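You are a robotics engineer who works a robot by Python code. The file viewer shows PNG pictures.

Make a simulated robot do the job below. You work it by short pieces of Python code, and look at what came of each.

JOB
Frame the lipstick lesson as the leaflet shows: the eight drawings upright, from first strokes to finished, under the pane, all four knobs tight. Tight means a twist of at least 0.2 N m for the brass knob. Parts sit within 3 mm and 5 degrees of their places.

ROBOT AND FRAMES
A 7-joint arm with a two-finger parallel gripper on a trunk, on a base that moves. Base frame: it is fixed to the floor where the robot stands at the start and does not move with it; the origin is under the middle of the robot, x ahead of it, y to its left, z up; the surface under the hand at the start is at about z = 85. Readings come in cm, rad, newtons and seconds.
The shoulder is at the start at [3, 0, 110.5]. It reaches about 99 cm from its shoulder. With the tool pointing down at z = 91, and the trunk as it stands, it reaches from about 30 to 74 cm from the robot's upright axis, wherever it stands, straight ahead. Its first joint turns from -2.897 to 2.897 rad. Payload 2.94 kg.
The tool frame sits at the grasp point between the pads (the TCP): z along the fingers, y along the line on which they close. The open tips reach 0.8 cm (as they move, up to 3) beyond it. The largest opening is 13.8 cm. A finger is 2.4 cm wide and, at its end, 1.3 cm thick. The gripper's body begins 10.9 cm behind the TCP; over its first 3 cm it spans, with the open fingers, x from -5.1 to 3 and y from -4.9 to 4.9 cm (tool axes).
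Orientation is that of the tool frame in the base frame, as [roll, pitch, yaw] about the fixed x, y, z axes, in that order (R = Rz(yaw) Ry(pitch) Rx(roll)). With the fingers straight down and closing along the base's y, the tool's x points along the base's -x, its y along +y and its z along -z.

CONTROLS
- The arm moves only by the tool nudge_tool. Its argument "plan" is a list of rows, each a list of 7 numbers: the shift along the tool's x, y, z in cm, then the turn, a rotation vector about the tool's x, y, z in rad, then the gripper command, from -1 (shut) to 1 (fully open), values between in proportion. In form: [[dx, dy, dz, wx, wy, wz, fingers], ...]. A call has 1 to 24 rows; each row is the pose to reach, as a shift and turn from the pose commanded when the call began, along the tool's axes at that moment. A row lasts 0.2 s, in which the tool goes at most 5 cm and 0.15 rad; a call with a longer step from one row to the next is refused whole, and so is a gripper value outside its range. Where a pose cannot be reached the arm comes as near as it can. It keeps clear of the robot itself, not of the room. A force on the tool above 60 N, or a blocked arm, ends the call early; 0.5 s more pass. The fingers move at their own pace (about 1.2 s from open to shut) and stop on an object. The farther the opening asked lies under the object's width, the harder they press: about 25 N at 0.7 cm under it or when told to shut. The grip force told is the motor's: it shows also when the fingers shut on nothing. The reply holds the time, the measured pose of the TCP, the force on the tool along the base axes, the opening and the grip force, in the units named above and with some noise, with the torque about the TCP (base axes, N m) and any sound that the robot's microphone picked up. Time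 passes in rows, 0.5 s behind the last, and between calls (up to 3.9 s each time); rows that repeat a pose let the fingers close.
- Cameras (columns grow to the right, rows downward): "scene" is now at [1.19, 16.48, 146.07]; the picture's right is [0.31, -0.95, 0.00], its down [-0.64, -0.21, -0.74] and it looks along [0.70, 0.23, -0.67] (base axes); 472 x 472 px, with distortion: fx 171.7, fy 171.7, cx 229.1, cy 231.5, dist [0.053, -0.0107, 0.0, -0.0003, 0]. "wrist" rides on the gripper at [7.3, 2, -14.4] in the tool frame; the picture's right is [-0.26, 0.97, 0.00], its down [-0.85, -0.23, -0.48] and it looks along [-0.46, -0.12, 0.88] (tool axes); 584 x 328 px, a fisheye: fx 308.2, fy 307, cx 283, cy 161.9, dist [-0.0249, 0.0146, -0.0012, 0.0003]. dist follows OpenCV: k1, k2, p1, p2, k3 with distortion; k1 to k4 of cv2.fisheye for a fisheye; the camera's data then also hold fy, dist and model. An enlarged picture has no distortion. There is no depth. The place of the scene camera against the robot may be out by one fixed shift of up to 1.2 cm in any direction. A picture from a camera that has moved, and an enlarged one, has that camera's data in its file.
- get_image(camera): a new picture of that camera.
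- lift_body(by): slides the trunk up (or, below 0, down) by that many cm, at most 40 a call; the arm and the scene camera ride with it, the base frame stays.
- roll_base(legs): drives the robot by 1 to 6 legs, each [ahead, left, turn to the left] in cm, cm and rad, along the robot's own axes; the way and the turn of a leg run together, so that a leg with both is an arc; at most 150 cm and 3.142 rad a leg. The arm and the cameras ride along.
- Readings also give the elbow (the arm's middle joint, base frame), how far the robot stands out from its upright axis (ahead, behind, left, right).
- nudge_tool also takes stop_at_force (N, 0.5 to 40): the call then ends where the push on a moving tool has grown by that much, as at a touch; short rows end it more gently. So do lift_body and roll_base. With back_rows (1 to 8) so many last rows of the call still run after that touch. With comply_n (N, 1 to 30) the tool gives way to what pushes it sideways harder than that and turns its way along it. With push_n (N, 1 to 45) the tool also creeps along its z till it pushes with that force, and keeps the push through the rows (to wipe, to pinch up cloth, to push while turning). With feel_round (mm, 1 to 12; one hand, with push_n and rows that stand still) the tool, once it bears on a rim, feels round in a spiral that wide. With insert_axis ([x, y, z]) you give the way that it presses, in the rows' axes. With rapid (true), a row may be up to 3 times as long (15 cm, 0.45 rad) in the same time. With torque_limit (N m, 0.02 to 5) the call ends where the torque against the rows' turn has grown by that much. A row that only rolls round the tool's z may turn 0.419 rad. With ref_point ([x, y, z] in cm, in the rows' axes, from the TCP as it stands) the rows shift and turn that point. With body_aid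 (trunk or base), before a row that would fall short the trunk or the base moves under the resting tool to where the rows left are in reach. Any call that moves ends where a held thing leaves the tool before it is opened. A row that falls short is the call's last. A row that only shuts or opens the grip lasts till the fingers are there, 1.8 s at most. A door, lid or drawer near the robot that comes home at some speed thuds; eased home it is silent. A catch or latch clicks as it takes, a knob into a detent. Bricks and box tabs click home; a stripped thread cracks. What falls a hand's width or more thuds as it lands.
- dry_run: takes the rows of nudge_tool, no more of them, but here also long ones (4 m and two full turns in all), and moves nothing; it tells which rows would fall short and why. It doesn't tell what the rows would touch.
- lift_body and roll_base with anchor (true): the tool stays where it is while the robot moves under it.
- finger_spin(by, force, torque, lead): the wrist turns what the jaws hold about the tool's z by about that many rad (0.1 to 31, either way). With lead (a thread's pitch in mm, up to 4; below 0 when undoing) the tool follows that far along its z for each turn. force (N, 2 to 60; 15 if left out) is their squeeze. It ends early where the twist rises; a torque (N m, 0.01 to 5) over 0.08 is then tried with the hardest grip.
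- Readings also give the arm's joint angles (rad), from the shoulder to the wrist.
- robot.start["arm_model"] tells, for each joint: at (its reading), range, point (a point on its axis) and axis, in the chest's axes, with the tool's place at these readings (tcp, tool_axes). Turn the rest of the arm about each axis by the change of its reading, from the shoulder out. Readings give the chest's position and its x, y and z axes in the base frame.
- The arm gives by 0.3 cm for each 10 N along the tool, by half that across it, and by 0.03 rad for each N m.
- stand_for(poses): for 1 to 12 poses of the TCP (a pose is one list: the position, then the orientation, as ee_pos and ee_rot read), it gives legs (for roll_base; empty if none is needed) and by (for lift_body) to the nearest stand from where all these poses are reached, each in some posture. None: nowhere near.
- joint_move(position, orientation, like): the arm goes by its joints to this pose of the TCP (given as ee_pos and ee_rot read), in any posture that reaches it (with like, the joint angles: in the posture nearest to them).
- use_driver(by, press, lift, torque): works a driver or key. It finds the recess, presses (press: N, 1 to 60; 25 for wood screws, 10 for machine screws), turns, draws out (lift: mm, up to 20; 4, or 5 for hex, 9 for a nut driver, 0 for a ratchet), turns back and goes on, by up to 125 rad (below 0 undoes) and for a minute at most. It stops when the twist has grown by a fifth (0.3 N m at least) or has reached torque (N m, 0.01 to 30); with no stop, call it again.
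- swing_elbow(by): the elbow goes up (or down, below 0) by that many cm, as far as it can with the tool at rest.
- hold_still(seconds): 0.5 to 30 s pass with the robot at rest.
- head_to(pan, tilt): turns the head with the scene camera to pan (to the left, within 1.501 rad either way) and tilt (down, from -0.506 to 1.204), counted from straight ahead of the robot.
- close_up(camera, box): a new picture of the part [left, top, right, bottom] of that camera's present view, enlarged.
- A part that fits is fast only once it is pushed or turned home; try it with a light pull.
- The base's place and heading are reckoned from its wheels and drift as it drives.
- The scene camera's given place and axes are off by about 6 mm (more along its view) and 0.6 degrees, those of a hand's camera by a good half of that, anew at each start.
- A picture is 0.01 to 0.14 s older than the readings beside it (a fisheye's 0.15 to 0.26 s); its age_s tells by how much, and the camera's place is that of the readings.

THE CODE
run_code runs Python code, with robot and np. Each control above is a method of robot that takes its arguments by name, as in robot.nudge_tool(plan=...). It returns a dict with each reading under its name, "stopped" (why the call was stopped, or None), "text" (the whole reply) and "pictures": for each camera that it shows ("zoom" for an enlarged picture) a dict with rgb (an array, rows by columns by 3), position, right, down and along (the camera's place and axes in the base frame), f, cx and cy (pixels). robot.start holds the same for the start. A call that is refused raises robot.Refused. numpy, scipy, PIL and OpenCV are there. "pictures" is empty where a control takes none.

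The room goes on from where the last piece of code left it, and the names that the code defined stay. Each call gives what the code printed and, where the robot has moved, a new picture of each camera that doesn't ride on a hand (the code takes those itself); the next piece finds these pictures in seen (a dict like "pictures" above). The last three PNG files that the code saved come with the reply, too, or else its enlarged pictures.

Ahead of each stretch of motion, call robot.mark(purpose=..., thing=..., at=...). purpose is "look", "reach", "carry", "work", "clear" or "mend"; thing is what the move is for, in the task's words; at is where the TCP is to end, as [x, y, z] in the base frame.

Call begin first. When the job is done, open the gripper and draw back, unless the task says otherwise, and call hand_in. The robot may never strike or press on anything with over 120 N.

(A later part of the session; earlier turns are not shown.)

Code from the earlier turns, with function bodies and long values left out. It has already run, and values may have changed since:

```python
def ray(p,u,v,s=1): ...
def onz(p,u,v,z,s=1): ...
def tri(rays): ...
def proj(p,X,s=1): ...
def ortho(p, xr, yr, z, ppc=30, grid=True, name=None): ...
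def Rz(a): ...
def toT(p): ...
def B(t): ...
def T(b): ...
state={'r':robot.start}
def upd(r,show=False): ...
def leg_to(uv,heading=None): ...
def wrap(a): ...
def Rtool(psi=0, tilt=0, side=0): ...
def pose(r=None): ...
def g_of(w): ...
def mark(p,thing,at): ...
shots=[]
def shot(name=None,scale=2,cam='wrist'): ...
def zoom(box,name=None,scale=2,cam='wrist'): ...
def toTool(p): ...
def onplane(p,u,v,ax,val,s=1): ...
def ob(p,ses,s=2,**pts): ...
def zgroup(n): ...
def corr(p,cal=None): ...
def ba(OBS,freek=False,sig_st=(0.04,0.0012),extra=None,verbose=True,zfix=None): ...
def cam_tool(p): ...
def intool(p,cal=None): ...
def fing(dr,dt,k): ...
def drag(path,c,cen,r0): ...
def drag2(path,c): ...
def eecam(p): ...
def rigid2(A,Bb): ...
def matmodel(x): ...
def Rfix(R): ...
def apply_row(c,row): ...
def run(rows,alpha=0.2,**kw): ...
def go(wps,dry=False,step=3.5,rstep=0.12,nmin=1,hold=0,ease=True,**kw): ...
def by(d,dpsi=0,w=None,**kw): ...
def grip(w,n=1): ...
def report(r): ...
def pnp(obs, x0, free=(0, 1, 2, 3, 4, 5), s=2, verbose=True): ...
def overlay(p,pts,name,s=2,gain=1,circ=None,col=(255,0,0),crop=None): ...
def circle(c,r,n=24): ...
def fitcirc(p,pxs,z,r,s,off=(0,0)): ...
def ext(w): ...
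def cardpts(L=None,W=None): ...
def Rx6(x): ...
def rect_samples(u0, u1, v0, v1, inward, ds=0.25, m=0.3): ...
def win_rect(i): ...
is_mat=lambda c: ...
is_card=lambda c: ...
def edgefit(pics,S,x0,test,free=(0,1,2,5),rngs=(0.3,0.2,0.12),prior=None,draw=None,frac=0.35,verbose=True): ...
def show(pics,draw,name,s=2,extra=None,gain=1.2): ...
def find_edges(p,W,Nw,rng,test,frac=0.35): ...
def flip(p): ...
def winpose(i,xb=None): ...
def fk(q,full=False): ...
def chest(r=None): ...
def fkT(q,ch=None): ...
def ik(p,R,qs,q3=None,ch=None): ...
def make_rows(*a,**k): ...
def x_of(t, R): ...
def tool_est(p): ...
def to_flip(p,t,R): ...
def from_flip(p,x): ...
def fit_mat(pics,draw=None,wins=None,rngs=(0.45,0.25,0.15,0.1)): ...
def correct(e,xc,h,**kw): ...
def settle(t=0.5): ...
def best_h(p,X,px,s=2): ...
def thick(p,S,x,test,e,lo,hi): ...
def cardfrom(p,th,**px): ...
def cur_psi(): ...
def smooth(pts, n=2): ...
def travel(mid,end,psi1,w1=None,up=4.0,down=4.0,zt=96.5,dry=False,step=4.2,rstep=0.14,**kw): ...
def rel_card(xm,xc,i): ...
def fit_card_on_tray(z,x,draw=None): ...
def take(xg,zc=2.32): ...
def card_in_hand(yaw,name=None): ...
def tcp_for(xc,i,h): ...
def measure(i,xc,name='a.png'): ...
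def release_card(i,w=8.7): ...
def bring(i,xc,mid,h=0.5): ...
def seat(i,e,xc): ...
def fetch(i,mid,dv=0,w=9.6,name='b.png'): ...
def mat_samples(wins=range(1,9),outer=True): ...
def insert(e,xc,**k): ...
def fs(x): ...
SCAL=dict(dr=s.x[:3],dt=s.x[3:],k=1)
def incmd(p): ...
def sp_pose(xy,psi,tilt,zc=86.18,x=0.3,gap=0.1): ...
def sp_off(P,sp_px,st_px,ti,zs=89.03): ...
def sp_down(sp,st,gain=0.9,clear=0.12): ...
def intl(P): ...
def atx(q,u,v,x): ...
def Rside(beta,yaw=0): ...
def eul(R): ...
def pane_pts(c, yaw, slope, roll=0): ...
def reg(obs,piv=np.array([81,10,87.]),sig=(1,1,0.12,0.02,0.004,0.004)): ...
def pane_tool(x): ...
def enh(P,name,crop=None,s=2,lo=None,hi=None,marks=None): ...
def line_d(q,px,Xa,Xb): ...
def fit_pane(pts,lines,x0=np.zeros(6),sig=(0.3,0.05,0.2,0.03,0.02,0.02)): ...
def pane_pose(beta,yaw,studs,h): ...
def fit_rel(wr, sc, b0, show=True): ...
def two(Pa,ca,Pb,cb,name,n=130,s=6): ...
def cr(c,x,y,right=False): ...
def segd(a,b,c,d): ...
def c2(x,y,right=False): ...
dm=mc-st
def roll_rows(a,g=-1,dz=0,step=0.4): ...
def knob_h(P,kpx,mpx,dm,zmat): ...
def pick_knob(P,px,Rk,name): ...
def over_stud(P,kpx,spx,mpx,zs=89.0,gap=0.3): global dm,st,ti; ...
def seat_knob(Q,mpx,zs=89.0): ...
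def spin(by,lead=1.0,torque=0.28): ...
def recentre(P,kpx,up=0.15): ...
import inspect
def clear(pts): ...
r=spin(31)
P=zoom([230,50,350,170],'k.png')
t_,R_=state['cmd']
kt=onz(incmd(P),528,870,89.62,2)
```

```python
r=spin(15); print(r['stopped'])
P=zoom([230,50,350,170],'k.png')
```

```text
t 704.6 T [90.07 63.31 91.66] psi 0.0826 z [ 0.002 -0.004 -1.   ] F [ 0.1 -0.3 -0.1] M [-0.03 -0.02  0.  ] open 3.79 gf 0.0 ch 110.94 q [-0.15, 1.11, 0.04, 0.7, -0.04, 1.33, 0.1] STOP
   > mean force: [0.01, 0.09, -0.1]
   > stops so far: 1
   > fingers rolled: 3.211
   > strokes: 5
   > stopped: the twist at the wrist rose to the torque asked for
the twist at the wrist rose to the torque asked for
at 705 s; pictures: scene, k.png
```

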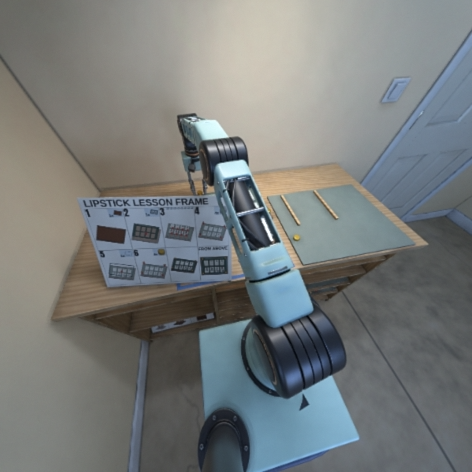

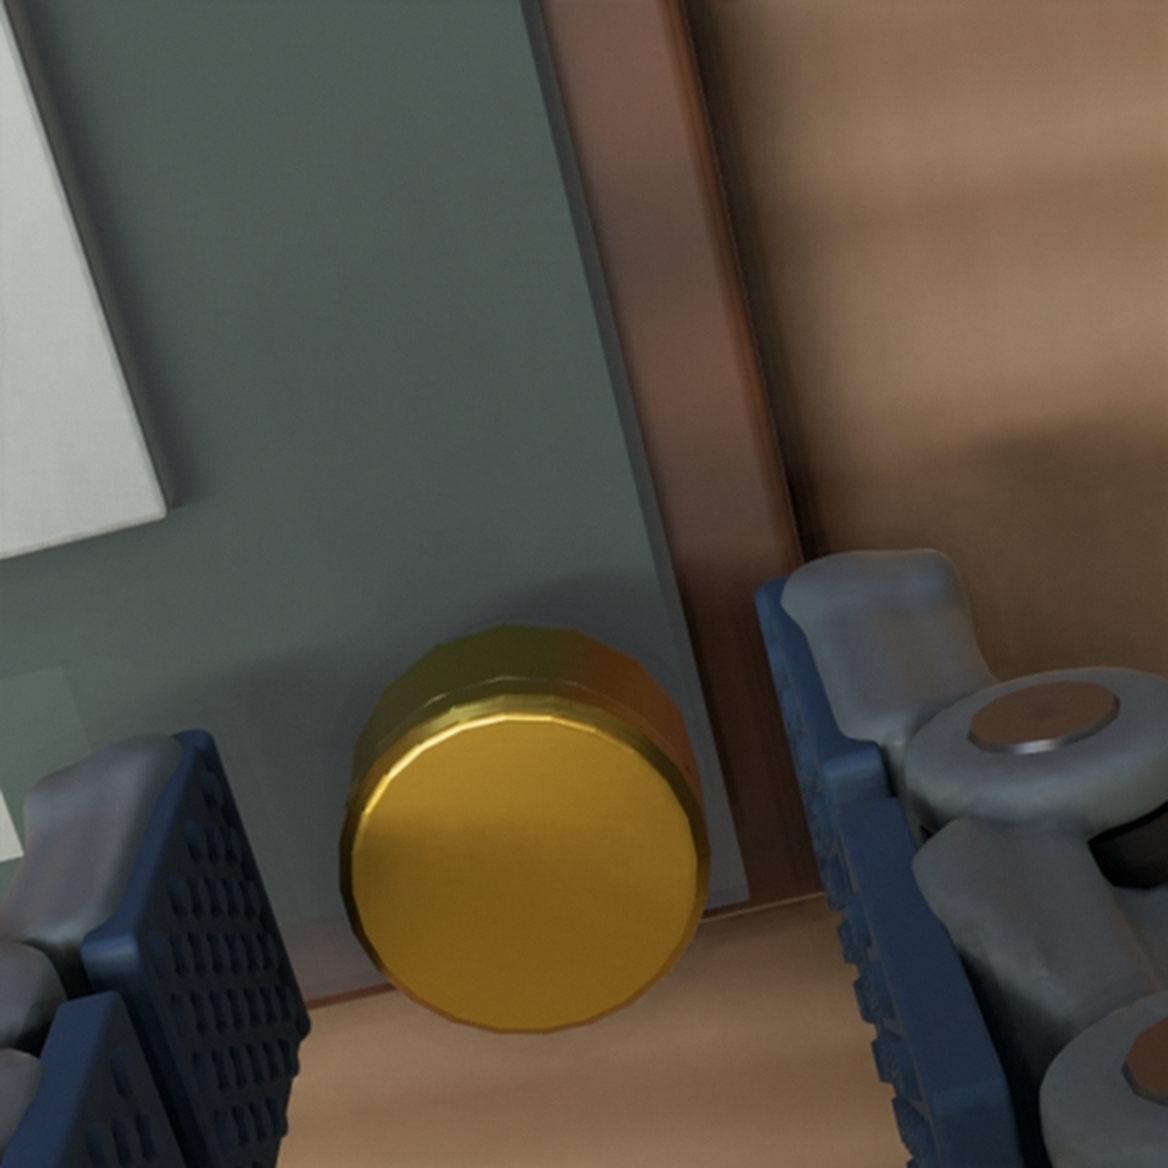

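```python
Z=zoom([270,210,330,270],'z.png',cam='scene')
Z2=zoom([165,105,235,205],'z2.png',cam='scene')
```

```text
at 705 s; pictures: z.png, z2.png
```

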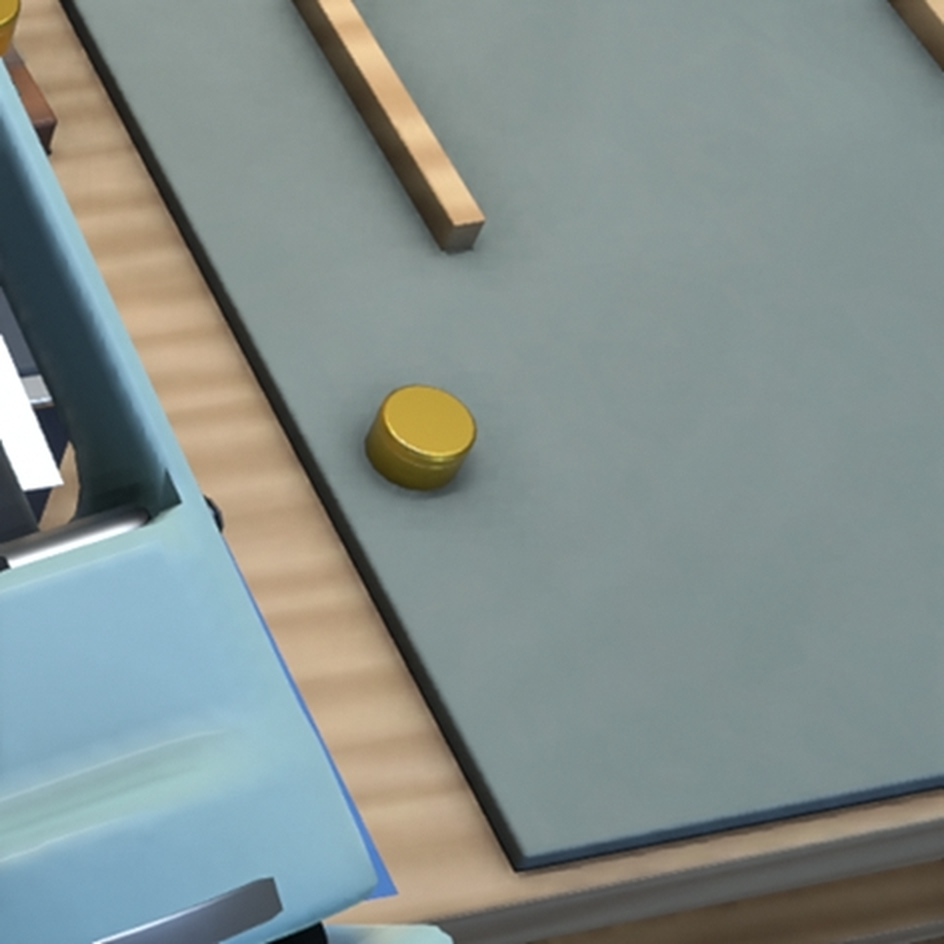

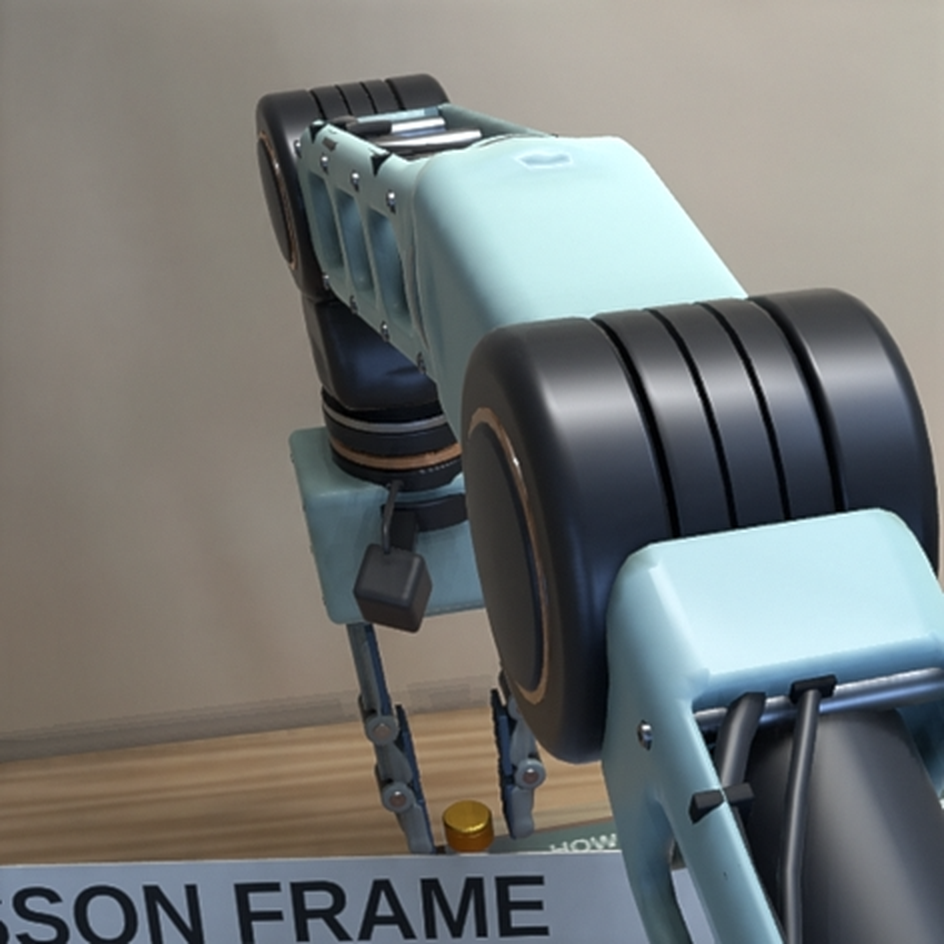

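```python
print(onz(corr(Z,SCAL),428,418,86.99,2))
Rk=Rtool(-0.75)
p0=state['cmd'][0]; ps=cur_psi()
hv=np.array([56.7,26.8,91.4])
wps=[(p0+[0,0,2.2],Rtool(ps),3.8),(p0+[-2,-4,4.5],Rtool(ps-0.1),3.8),((72,33,96.5),Rtool(-0.55),3.8),(hv+[3,0.3,3.5],Rtool(-0.73),3.8),(hv,Rk,3.8)]
go(wps,dry=True,step=4,rstep=0.13)
mark('reach','brass knob',[56.7,26.8,89.06])
r=go(wps,step=4,rstep=0.13); settle()
P=zoom([230,50,350,170],'k.png')
```

```text
[57.027 26.809 86.99 ]
16 every row is in reach
t 708.2 T [56.62 26.65 91.35] psi -0.7486 z [ 0.007  0.003 -1.   ] F [ 0.3  0.7 -0.1] M [-0.    0.02 -0.01] open 3.79 gf 0.0 ch 110.95 q [0.46, 0.4, -0.2, 2.03, 0.13, 0.72, -0.01] 
   > stops so far: 1
at 709 s; pictures: scene, k.png
```

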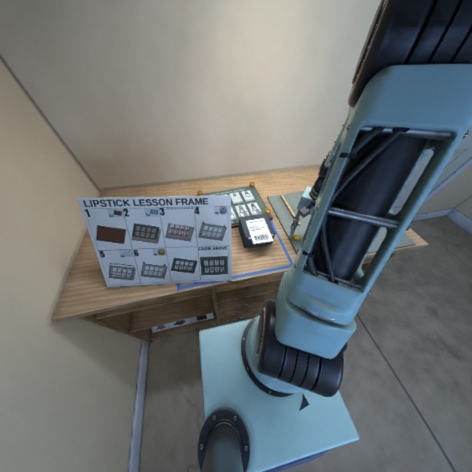

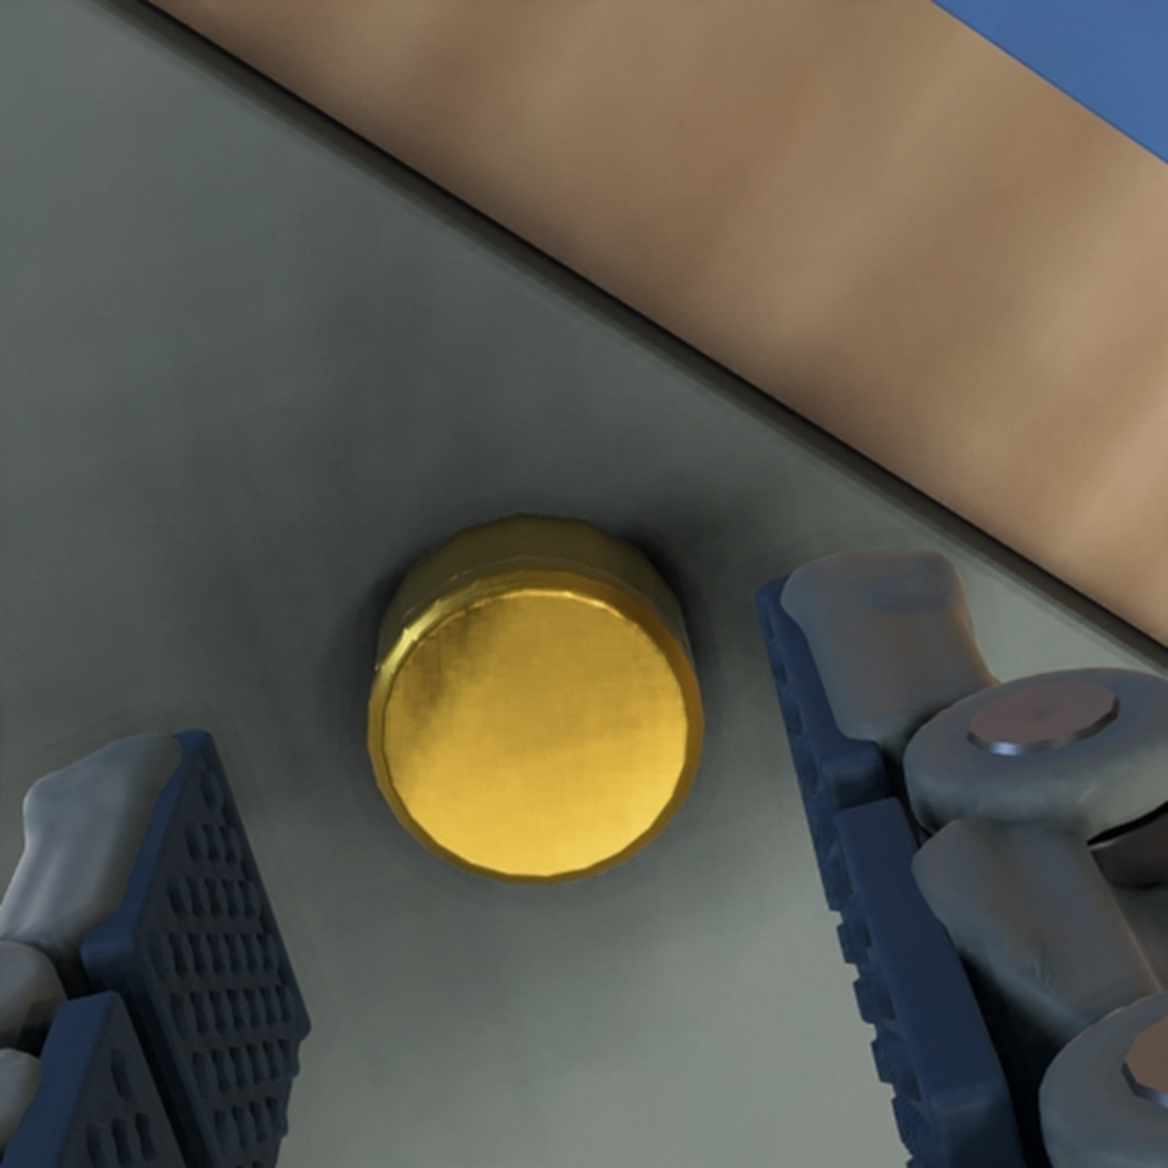

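```python
P=pick_knob(P,(536,733),Rk,'k.png')
S=zoom([170,170,290,290],'z.png',cam='scene')
```

```text
[56.73  26.871 86.99 ]
t 710.3 T [56.81 26.86 89.06] psi -0.7456 z [-0.005  0.004 -1.   ] F [ 0.2  0.5 -1. ] M [0.03 0.02 0.04] open 3.16 gf 0.0 ch 110.94 q [0.46, 0.46, -0.2, 2.03, 0.14, 0.67, -0.01] 
   > stops so far: 1
t 710.8 T [56.8  26.86 89.05] psi -0.7456 z [-0.005  0.004 -1.   ] F [-0.4 -0.4 -0.6] M [ 0.02  0.03 -0.02] open 2.43 gf 24.6 ch 110.94 q [0.46, 0.46, -0.2, 2.03, 0.14, 0.67, -0.01] 
   > mean force: [-0.15, -0.12, -0.08]
   > stops so far: 1
at 711 s; pictures: scene, k.png, z.png
```

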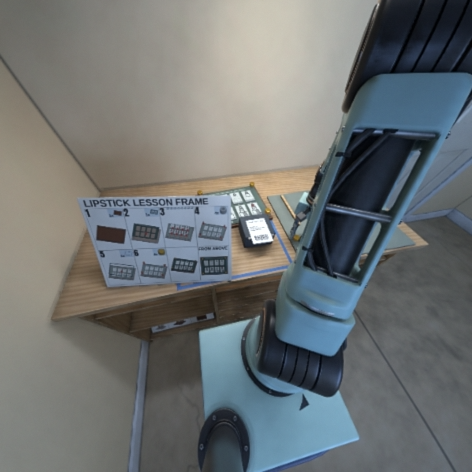

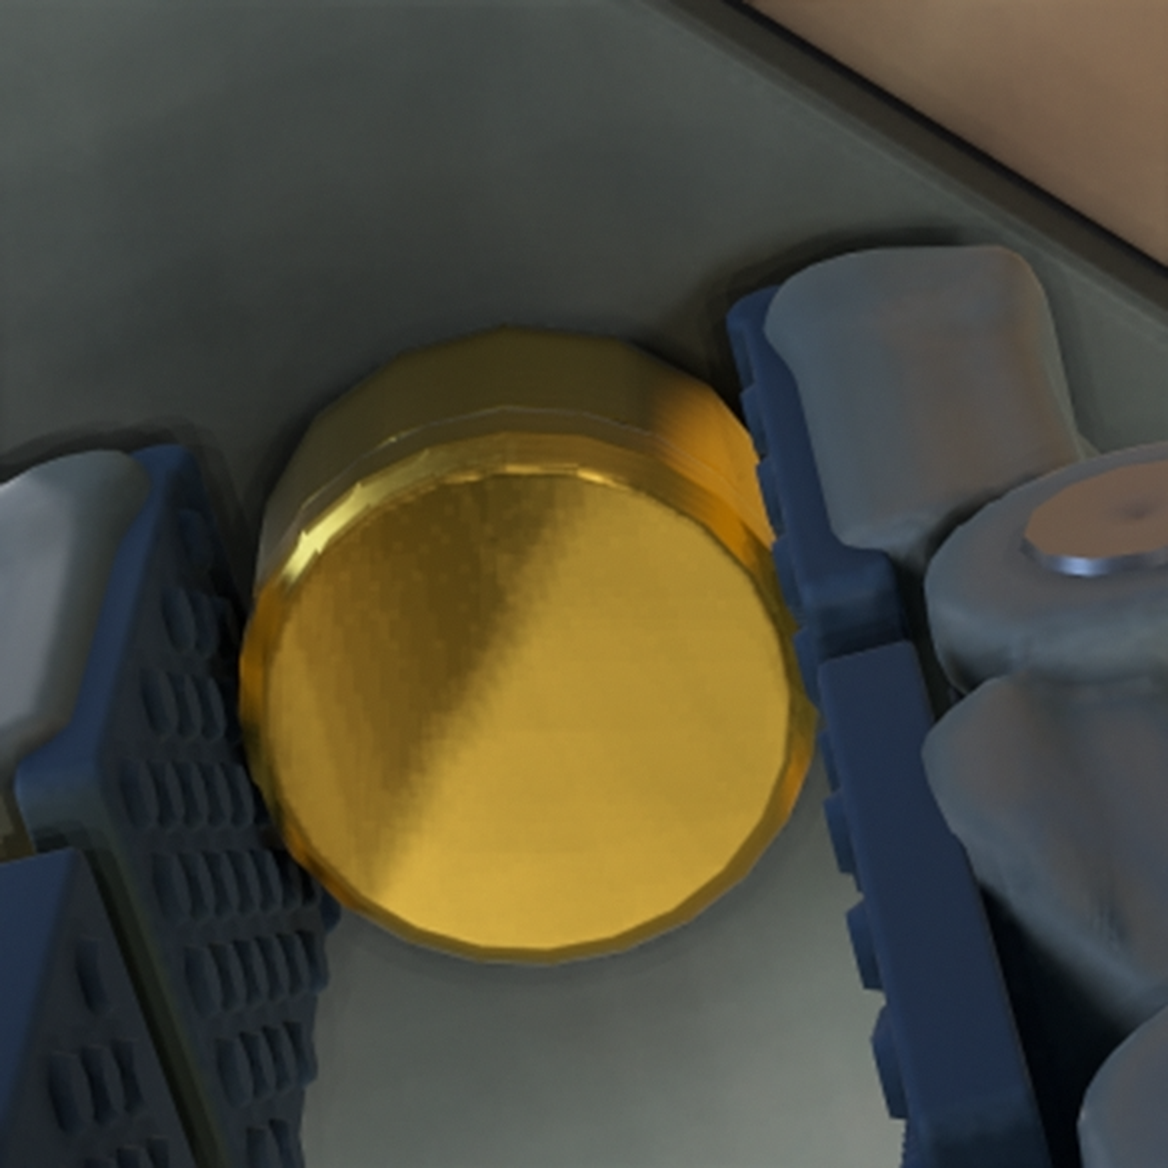

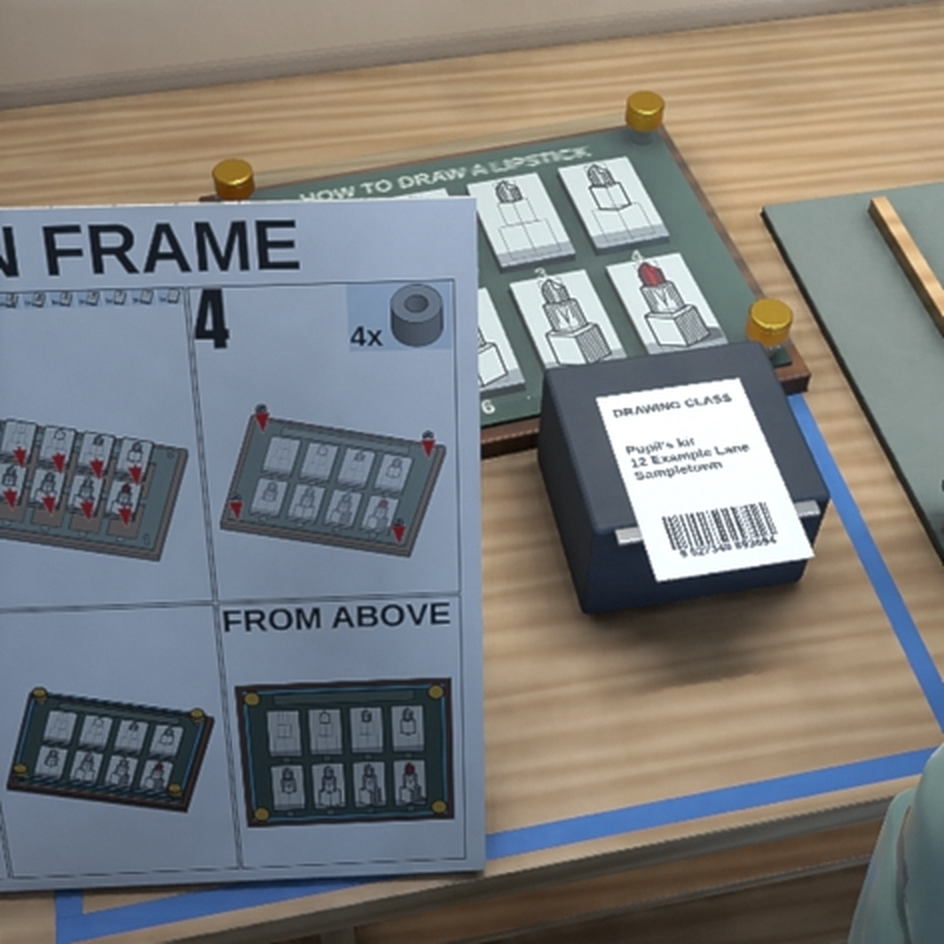

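```python
t_,R_=state['cmd']; ti=R_.T@(onz(incmd(P),528.5,710,86.99,2)-t_); print(ti)
p0=t_; ps=-0.85; stF=np.array([69.75,61.85,89.0])
hv=stF+np.array([1.2*np.cos(ps),1.2*np.sin(ps),5.7])
wps=[(p0+[0,0,2.0],Rk),(p0+[3,0.5,5.0],Rk),((71,30,95.8),Rtool(ps)),((75.5,39,95.8),Rtool(ps)),((75,53,95.5),Rtool(ps)),(hv,Rtool(ps))]
go(wps,dry=True,step=2.5,rstep=0.12)
mark('carry','brass knob',stF+[0,0,3.1])
r=go(wps,step=2.5,rstep=0.12); settle()
P=zoom([240,70,330,160],'k.png')
S=zoom([165,150,255,240],'z.png',cam='scene')
```

```text
[-0.055 -0.01   2.069]
22 every row is in reach
t 716.1 T [70.61 60.94 94.57] psi -0.8476 z [-0.001 -0.002 -1.   ] F [-0.4 -0.4 -0.7] M [-0.04 -0.01 -0.04] open 2.43 gf 25.0 ch 110.94 q [-0.3, 0.48, -0.14, 1.78, 0.08, 0.89, 0.96] 
   > stops so far: 1
at 717 s; pictures: scene, k.png, z.png
```

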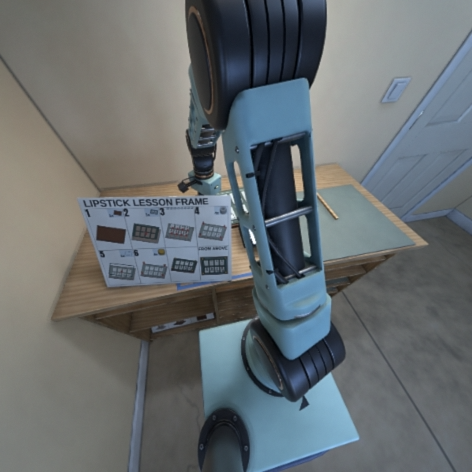

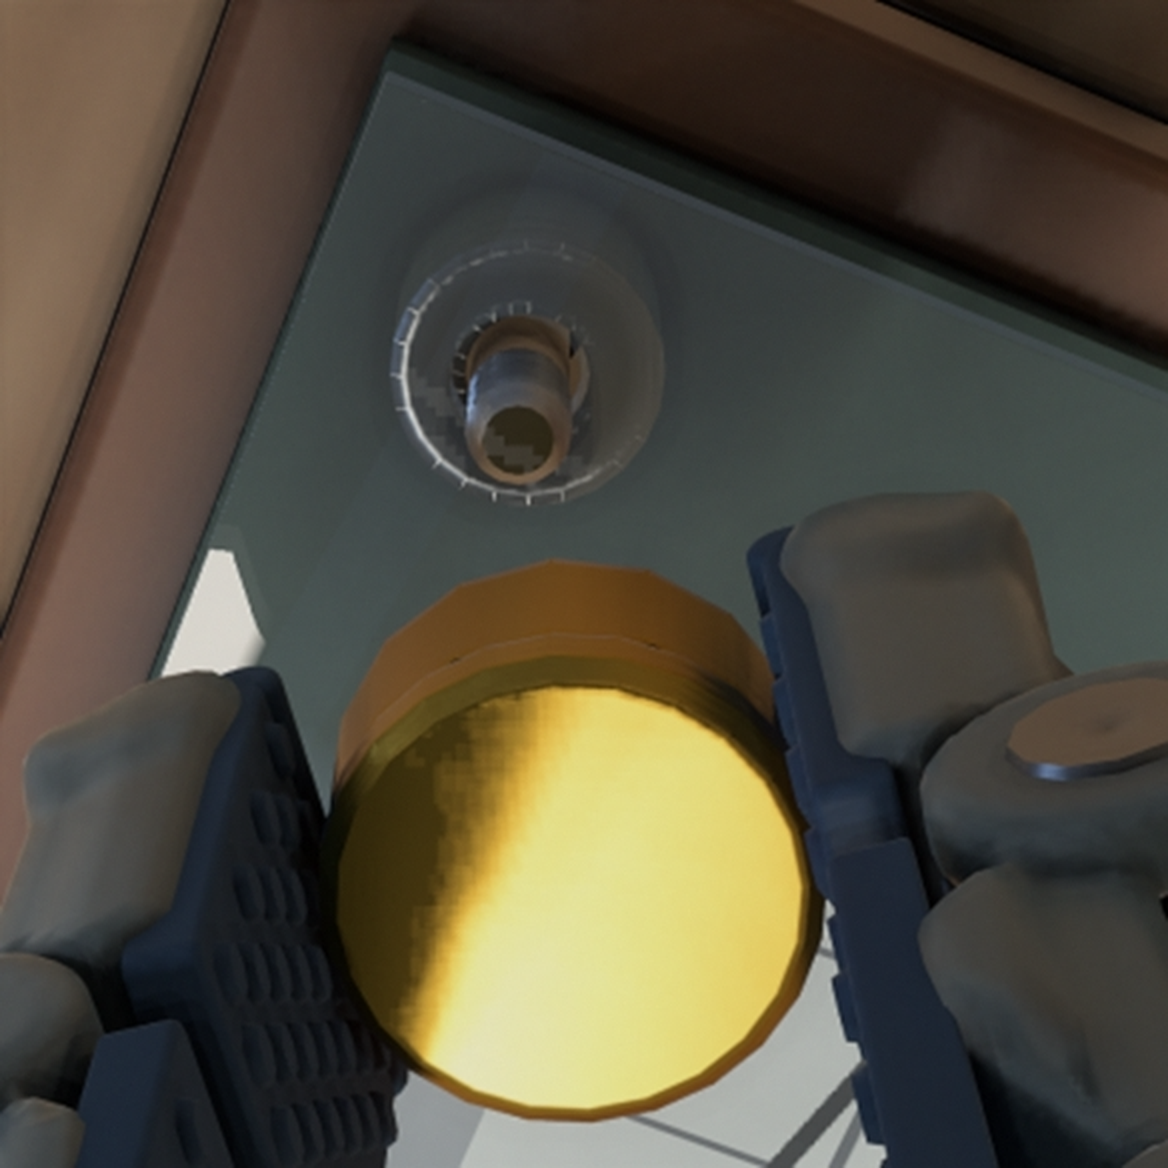

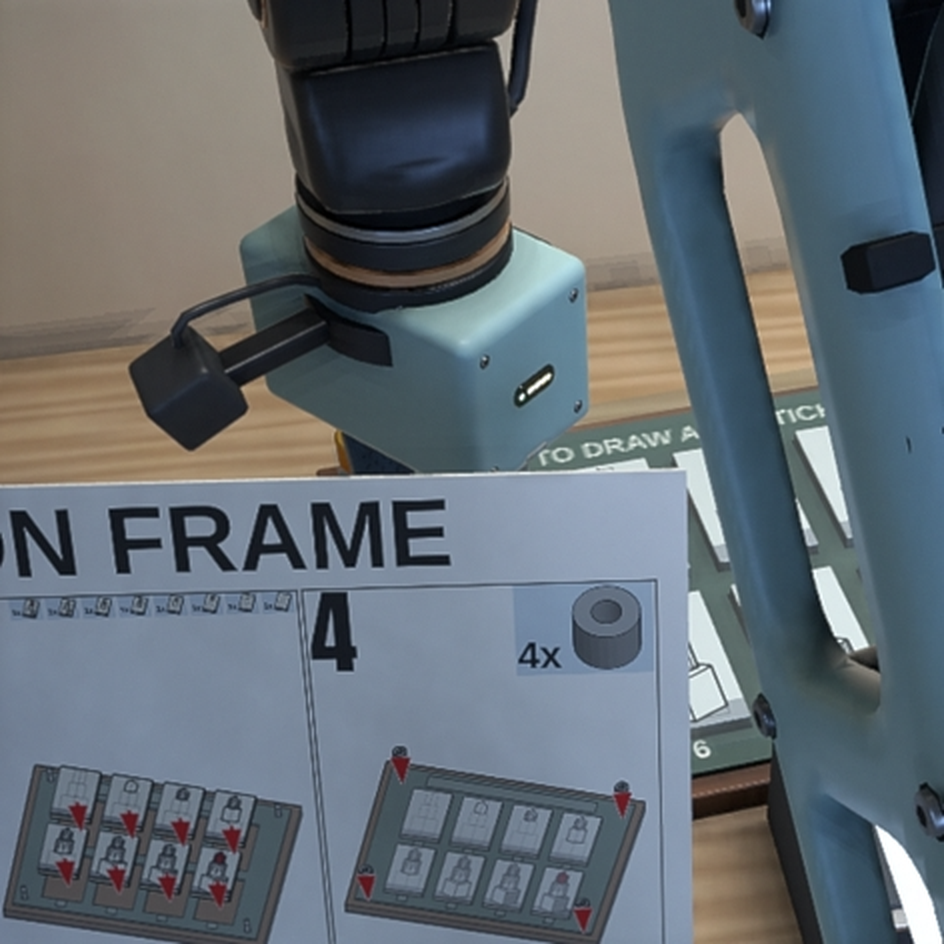

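```python
Q=over_stud(P,(573.5,899),(517,440),(392,42))
```

```text
ti [-0.064 -0.005  2.069] stud [69.798 61.813 89.   ] mat corner [-1.418  1.177 -2.33 ]
t 717.9 T [69.81 61.82 92.71] psi -0.8476 z [-0.001 -0.001 -1.   ] F [ 0.1 -0.3 -0.8] M [ 0.01 -0.01 -0.01] open 2.43 gf 24.6 ch 110.95 q [-0.31, 0.5, -0.13, 1.81, 0.08, 0.84, 0.98] 
   > stops so far: 1
[[437.698 327.48 ]]
at 718 s; pictures: scene, o.png
```

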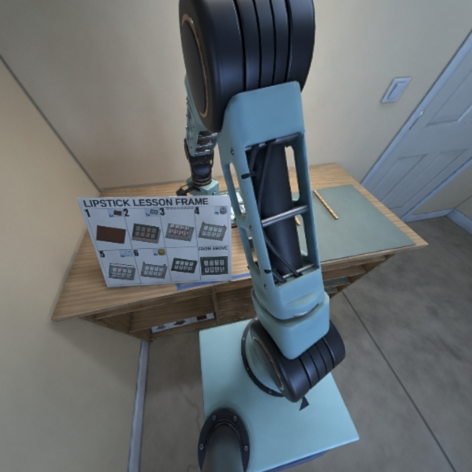

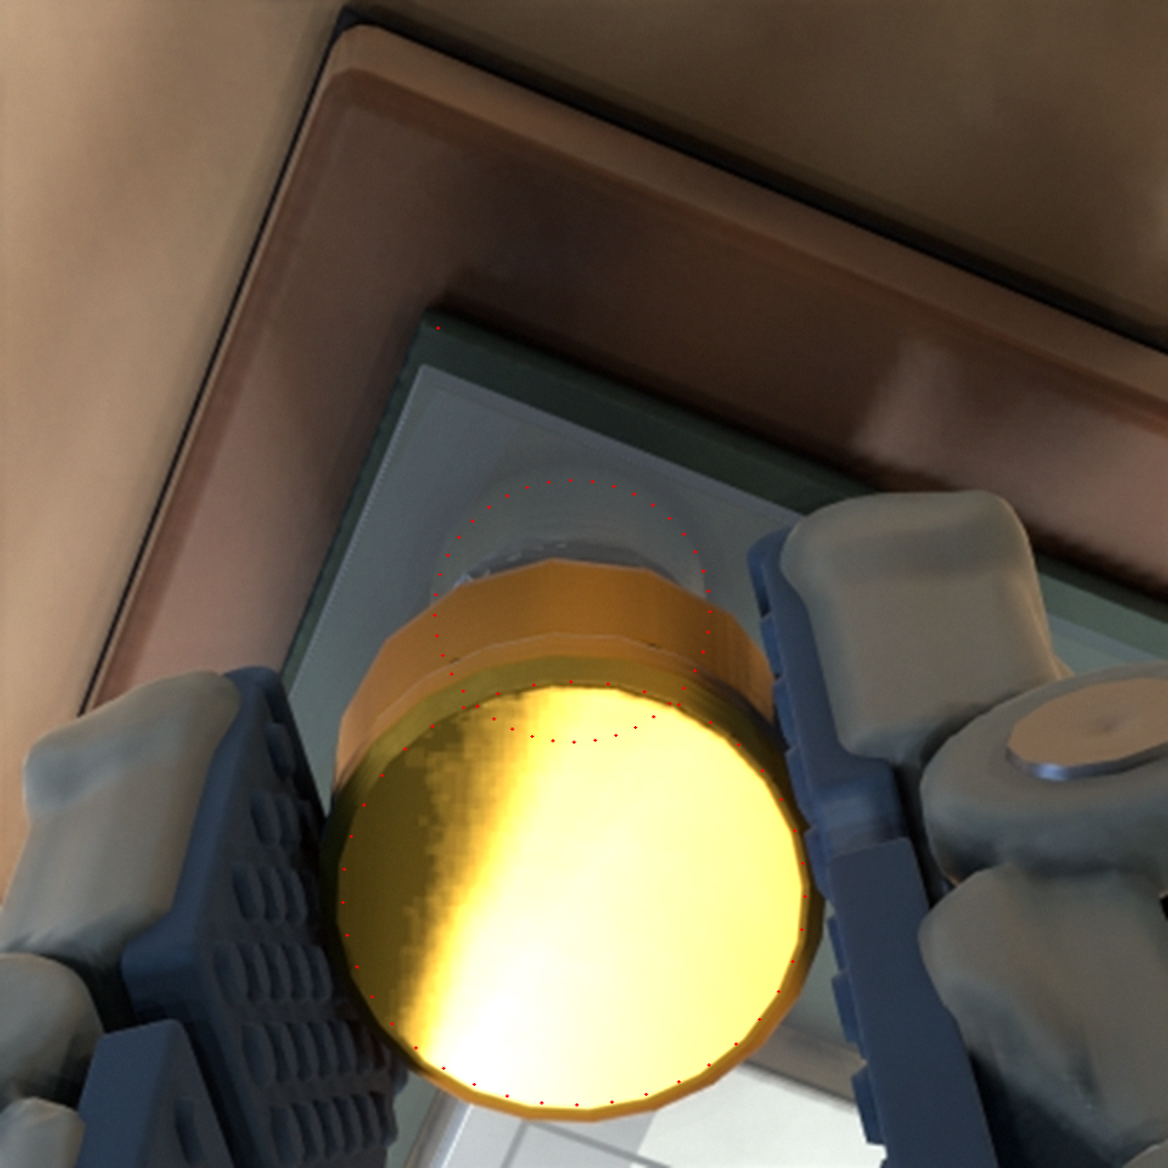

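```python
r=seat_knob(Q,(427,314)); print(r['stopped'])
P=zoom([240,70,330,160],'k.png')
S=zoom([165,160,245,240],'z.png',cam='scene')
```

```text
correct [-0.109  0.067  0.   ]
t 720.6 T [69.72 61.93 92.1 ] psi -0.8476 z [-0. -0. -1.] F [ 0.6  0.  -0.1] M [-0.01  0.01  0.  ] open 2.43 gf 24.7 ch 110.94 q [-0.31, 0.51, -0.13, 1.82, 0.09, 0.82, 0.98] STOP
   > stops so far: 1
   > stopped in row 9: the force on the tool changed by as much as was asked; the commanded pose now lies on the row's line, as far along as the tool got
sank 0.6575177832598484
stopped in row 9: the force on the tool changed by as much as was asked; the commanded pose now lies on the row's line, as far along as the tool got
at 721 s; pictures: scene, k.png, z.png
```

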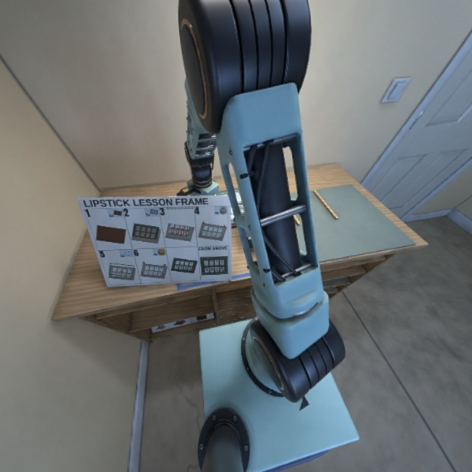

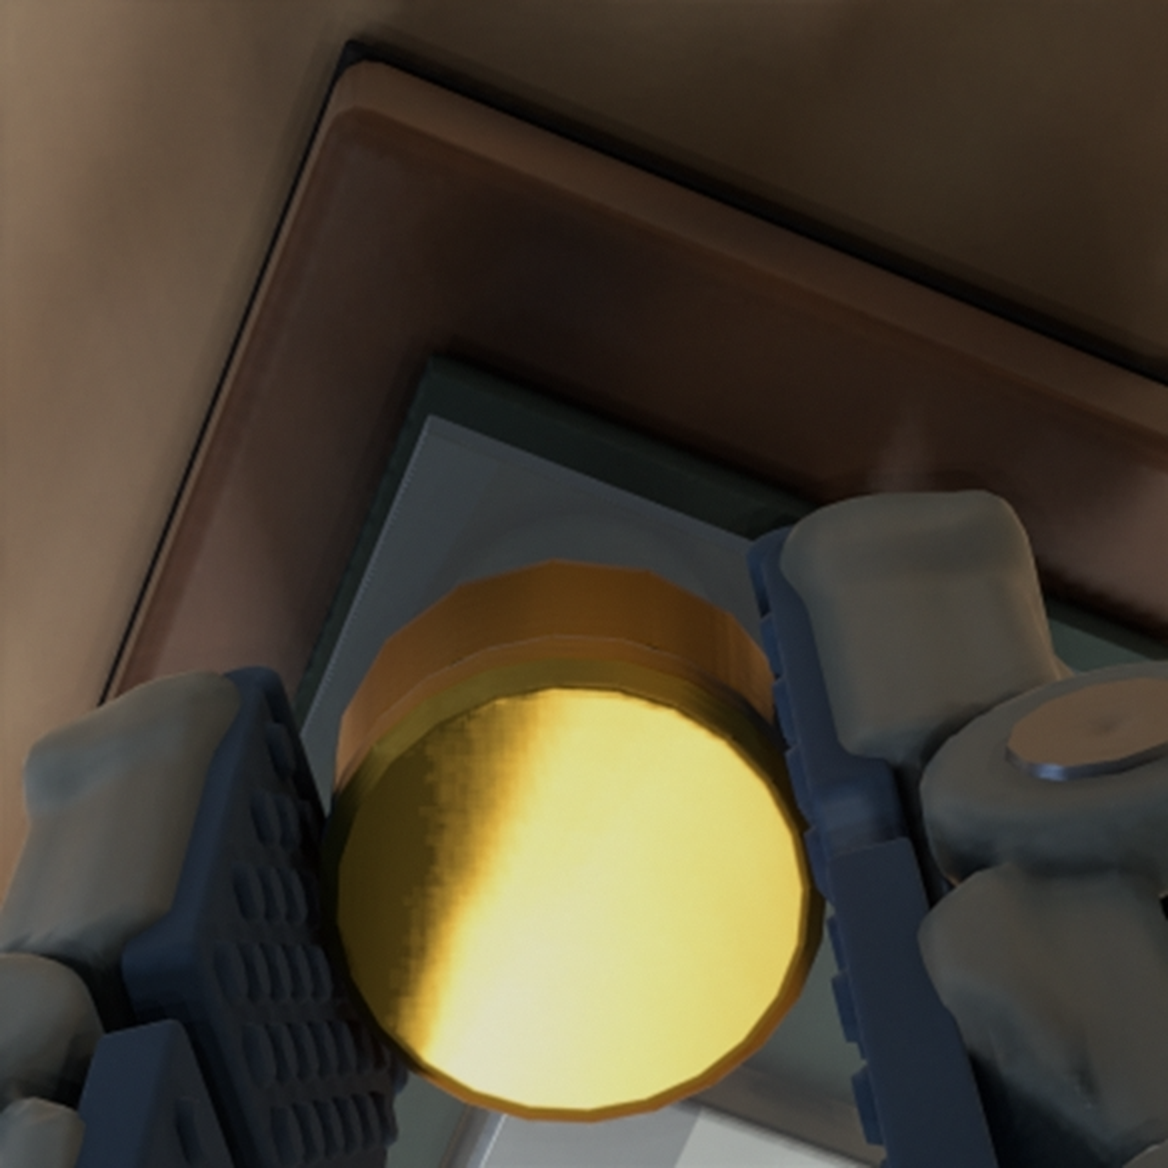

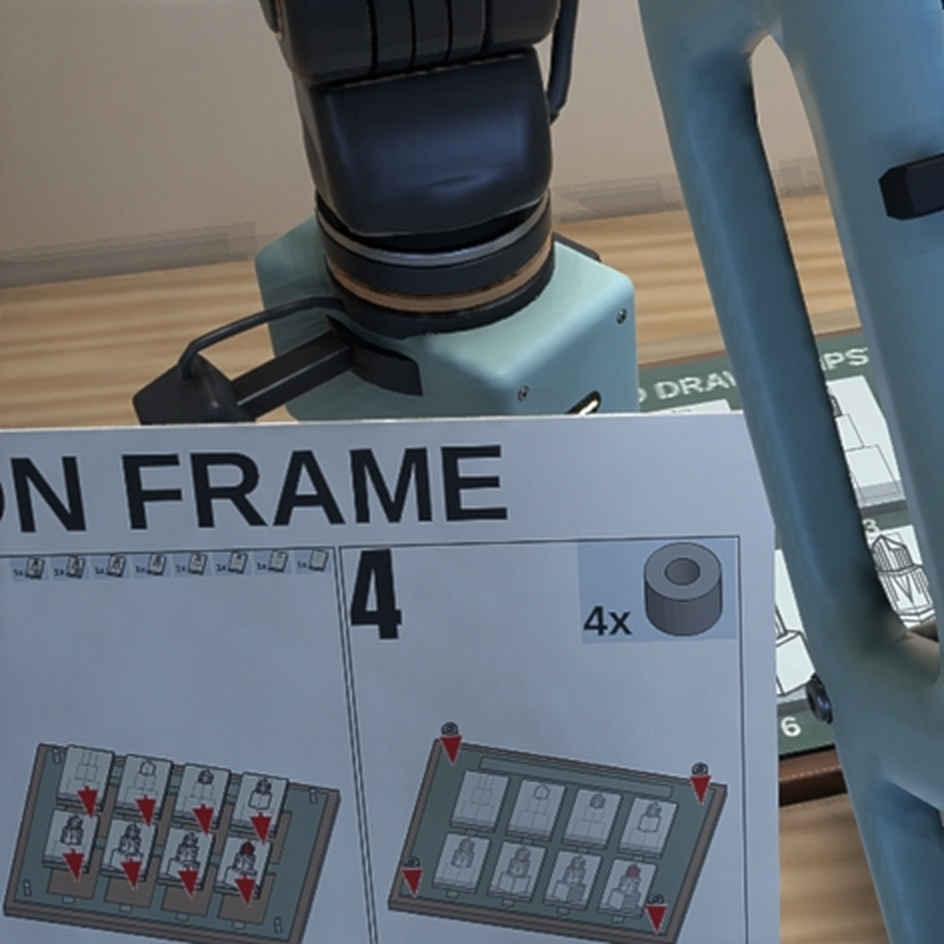

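```python
from PIL import Image
sc=[s for s in shots if 'tool' in s and np.linalg.norm(s['position']-s['tool'][0])>30]
print(len(sc))
ims=[]
for s in sc:
    t,R=s['tool']; c=corr(s,SCAL); X=t+R@np.array([-5,0,-15.])
    try: u,v=proj(c,X,1)[0]
    except Exception as e: continue
    H,W=s['rgb'].shape[:2]
    if not(20<u<W-20 and 20<v<H-20): continue
    d=X-c['position']; D=np.linalg.norm(d); d/=D
    h=int(14*s['f']/D) if 'f' in s else 40
    im=Image.fromarray(s['rgb']).crop((int(u-h),int(v-h),int(u+h),int(v+h))).resize((240,240),Image.LANCZOS)
    print(len(ims),s['id'],(R.T@d).round(2),round(D),h); ims.append(im)
n=len(ims); Wd=6; sheet=Image.new('RGB',(240*Wd,240*((n+Wd-1)//Wd)))
for i,im in enumerate(ims): sheet.paste(im,(240*(i%Wd),240*(i//Wd)))
sheet.save('sheet.png')
```

```text
30
0 6 [-0.93  0.02  0.38] 63 91
1 147 [-0.9  -0.42 -0.07] 79 30
2 182 [0.14 0.79 0.59] 63 114
3 193 [-0.26  0.83  0.49] 72 33
4 219 [-0.78 -0.61 -0.17] 81 127
5 249 [-0.79 -0.58  0.21] 85 91
6 275 [-0.67  0.6   0.44] 84 28
7 279 [ 0.77 -0.4   0.49] 69 35
8 288 [-0.89 -0.07  0.45] 83 140
9 293 [-0.63  0.56  0.54] 63 199
10 296 [-0.6   0.55  0.58] 64 223
at 721 s; pictures: sheet.png
```

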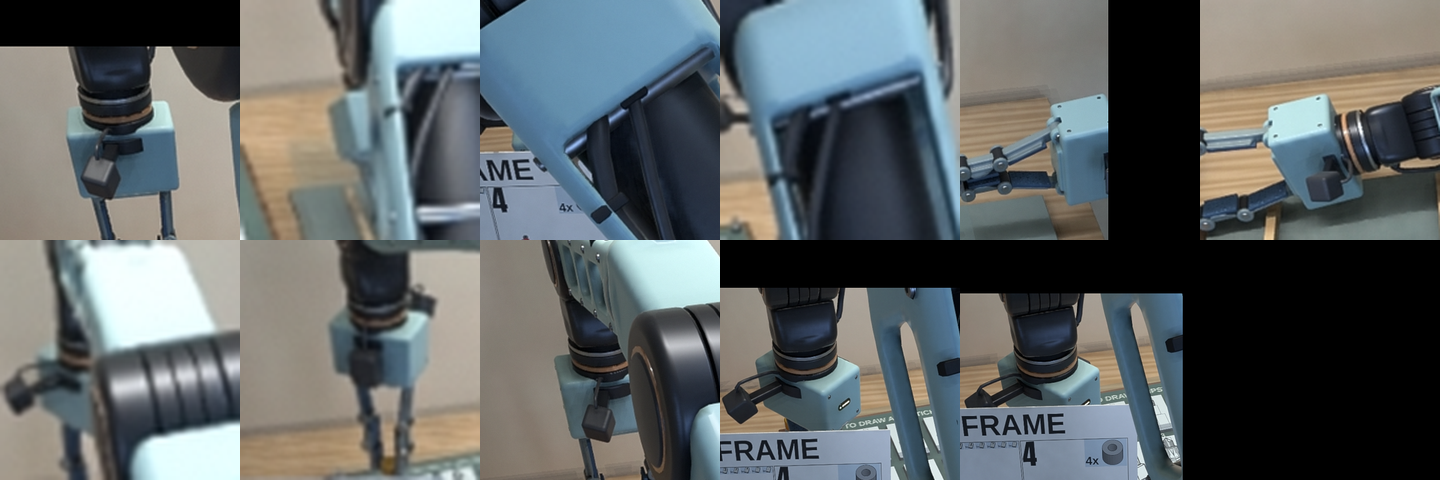

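```python
mark('work','brass knob',state['cmd'][0]-[0,0,0.45])
z0=state['cmd'][0][2]; ps0=cur_psi()
r=run(roll_rows(1.8,step=0.3),push_n=2.5,torque_limit=0.3); print(r['stopped'])
turned=ps0-cur_psi(); print(turned,z0-state['cmd'][0][2])
P=zoom([240,70,330,160],'k.png')
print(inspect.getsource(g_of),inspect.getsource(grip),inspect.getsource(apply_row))
```

```text
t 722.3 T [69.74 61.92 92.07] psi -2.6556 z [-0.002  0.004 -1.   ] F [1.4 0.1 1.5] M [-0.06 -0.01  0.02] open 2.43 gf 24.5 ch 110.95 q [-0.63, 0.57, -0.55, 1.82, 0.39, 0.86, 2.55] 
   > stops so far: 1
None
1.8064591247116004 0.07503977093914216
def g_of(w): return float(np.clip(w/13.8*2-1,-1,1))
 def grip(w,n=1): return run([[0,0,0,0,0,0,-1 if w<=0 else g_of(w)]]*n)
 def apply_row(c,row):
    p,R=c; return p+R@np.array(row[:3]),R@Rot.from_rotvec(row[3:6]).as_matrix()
at 722 s; pictures: scene, k.png
```

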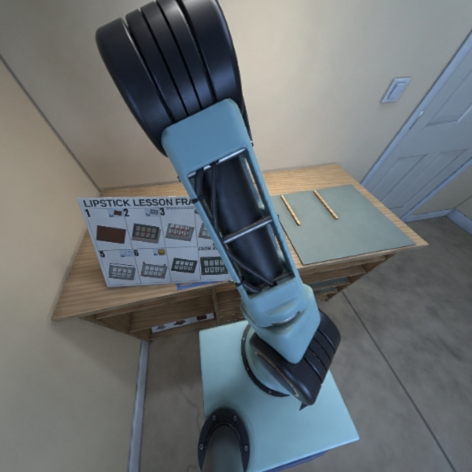

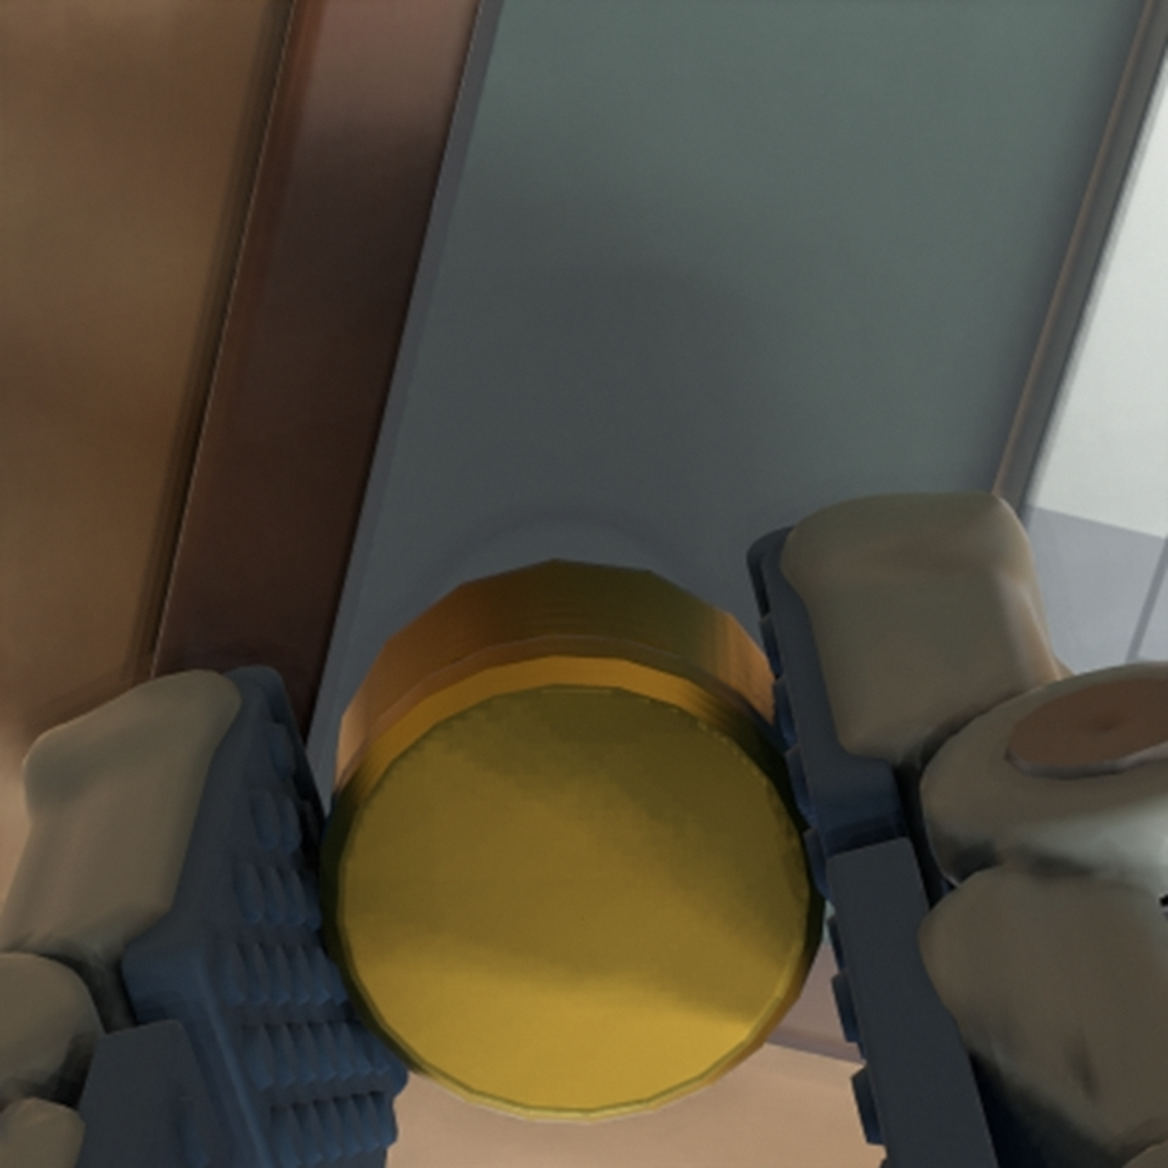

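```python
def regrip(back,up=0.0,w=3.3):
    g=g_of(w); n=int(np.ceil(back/0.41))
    rows=[[0,0,0,0,0,0,g]]+[[0,0,-up,0,0,-0.12,g]]*(up!=0)+[[0,0,-up,0,0,-back*(k+1)/n,g] for k in range(n)]
    rows+=[rows[-1][:6]+[-1]]
    return run(rows)
def stroke(a,lim=0.12,step=0.4):
    dz=0.1*a/(2*np.pi); n=int(np.ceil((a-0.1)/step))
    rows=[[0,0,dz,0,0,0.1,-1]]+[[0,0,dz,0,0,0.1+(a-0.1)*(k+1)/n,-1] for k in range(n)]
    p0=cur_psi(); r=run(rows,torque_limit=lim)
    global turned; turned+=p0-cur_psi(); print('   turned',round(turned,2)); return r
r=regrip(cur_psi()*-1-0.62,up=0.05)
P=zoom([240,70,330,160],'k.png'); S=zoom([165,160,245,240],'z.png',cam='scene')
```

```text
t 725.4 T [69.69 61.97 92.05] psi -0.6146 z [-0.002 -0.002 -1.   ] F [-0.3 -0.1  0.3] M [-0.03  0.03  0.02] open 2.46 gf 25.0 ch 110.95 q [-0.28, 0.51, -0.08, 1.82, 0.05, 0.82, 0.77] 
   > stops so far: 1
at 725 s; pictures: scene, k.png, z.png
```

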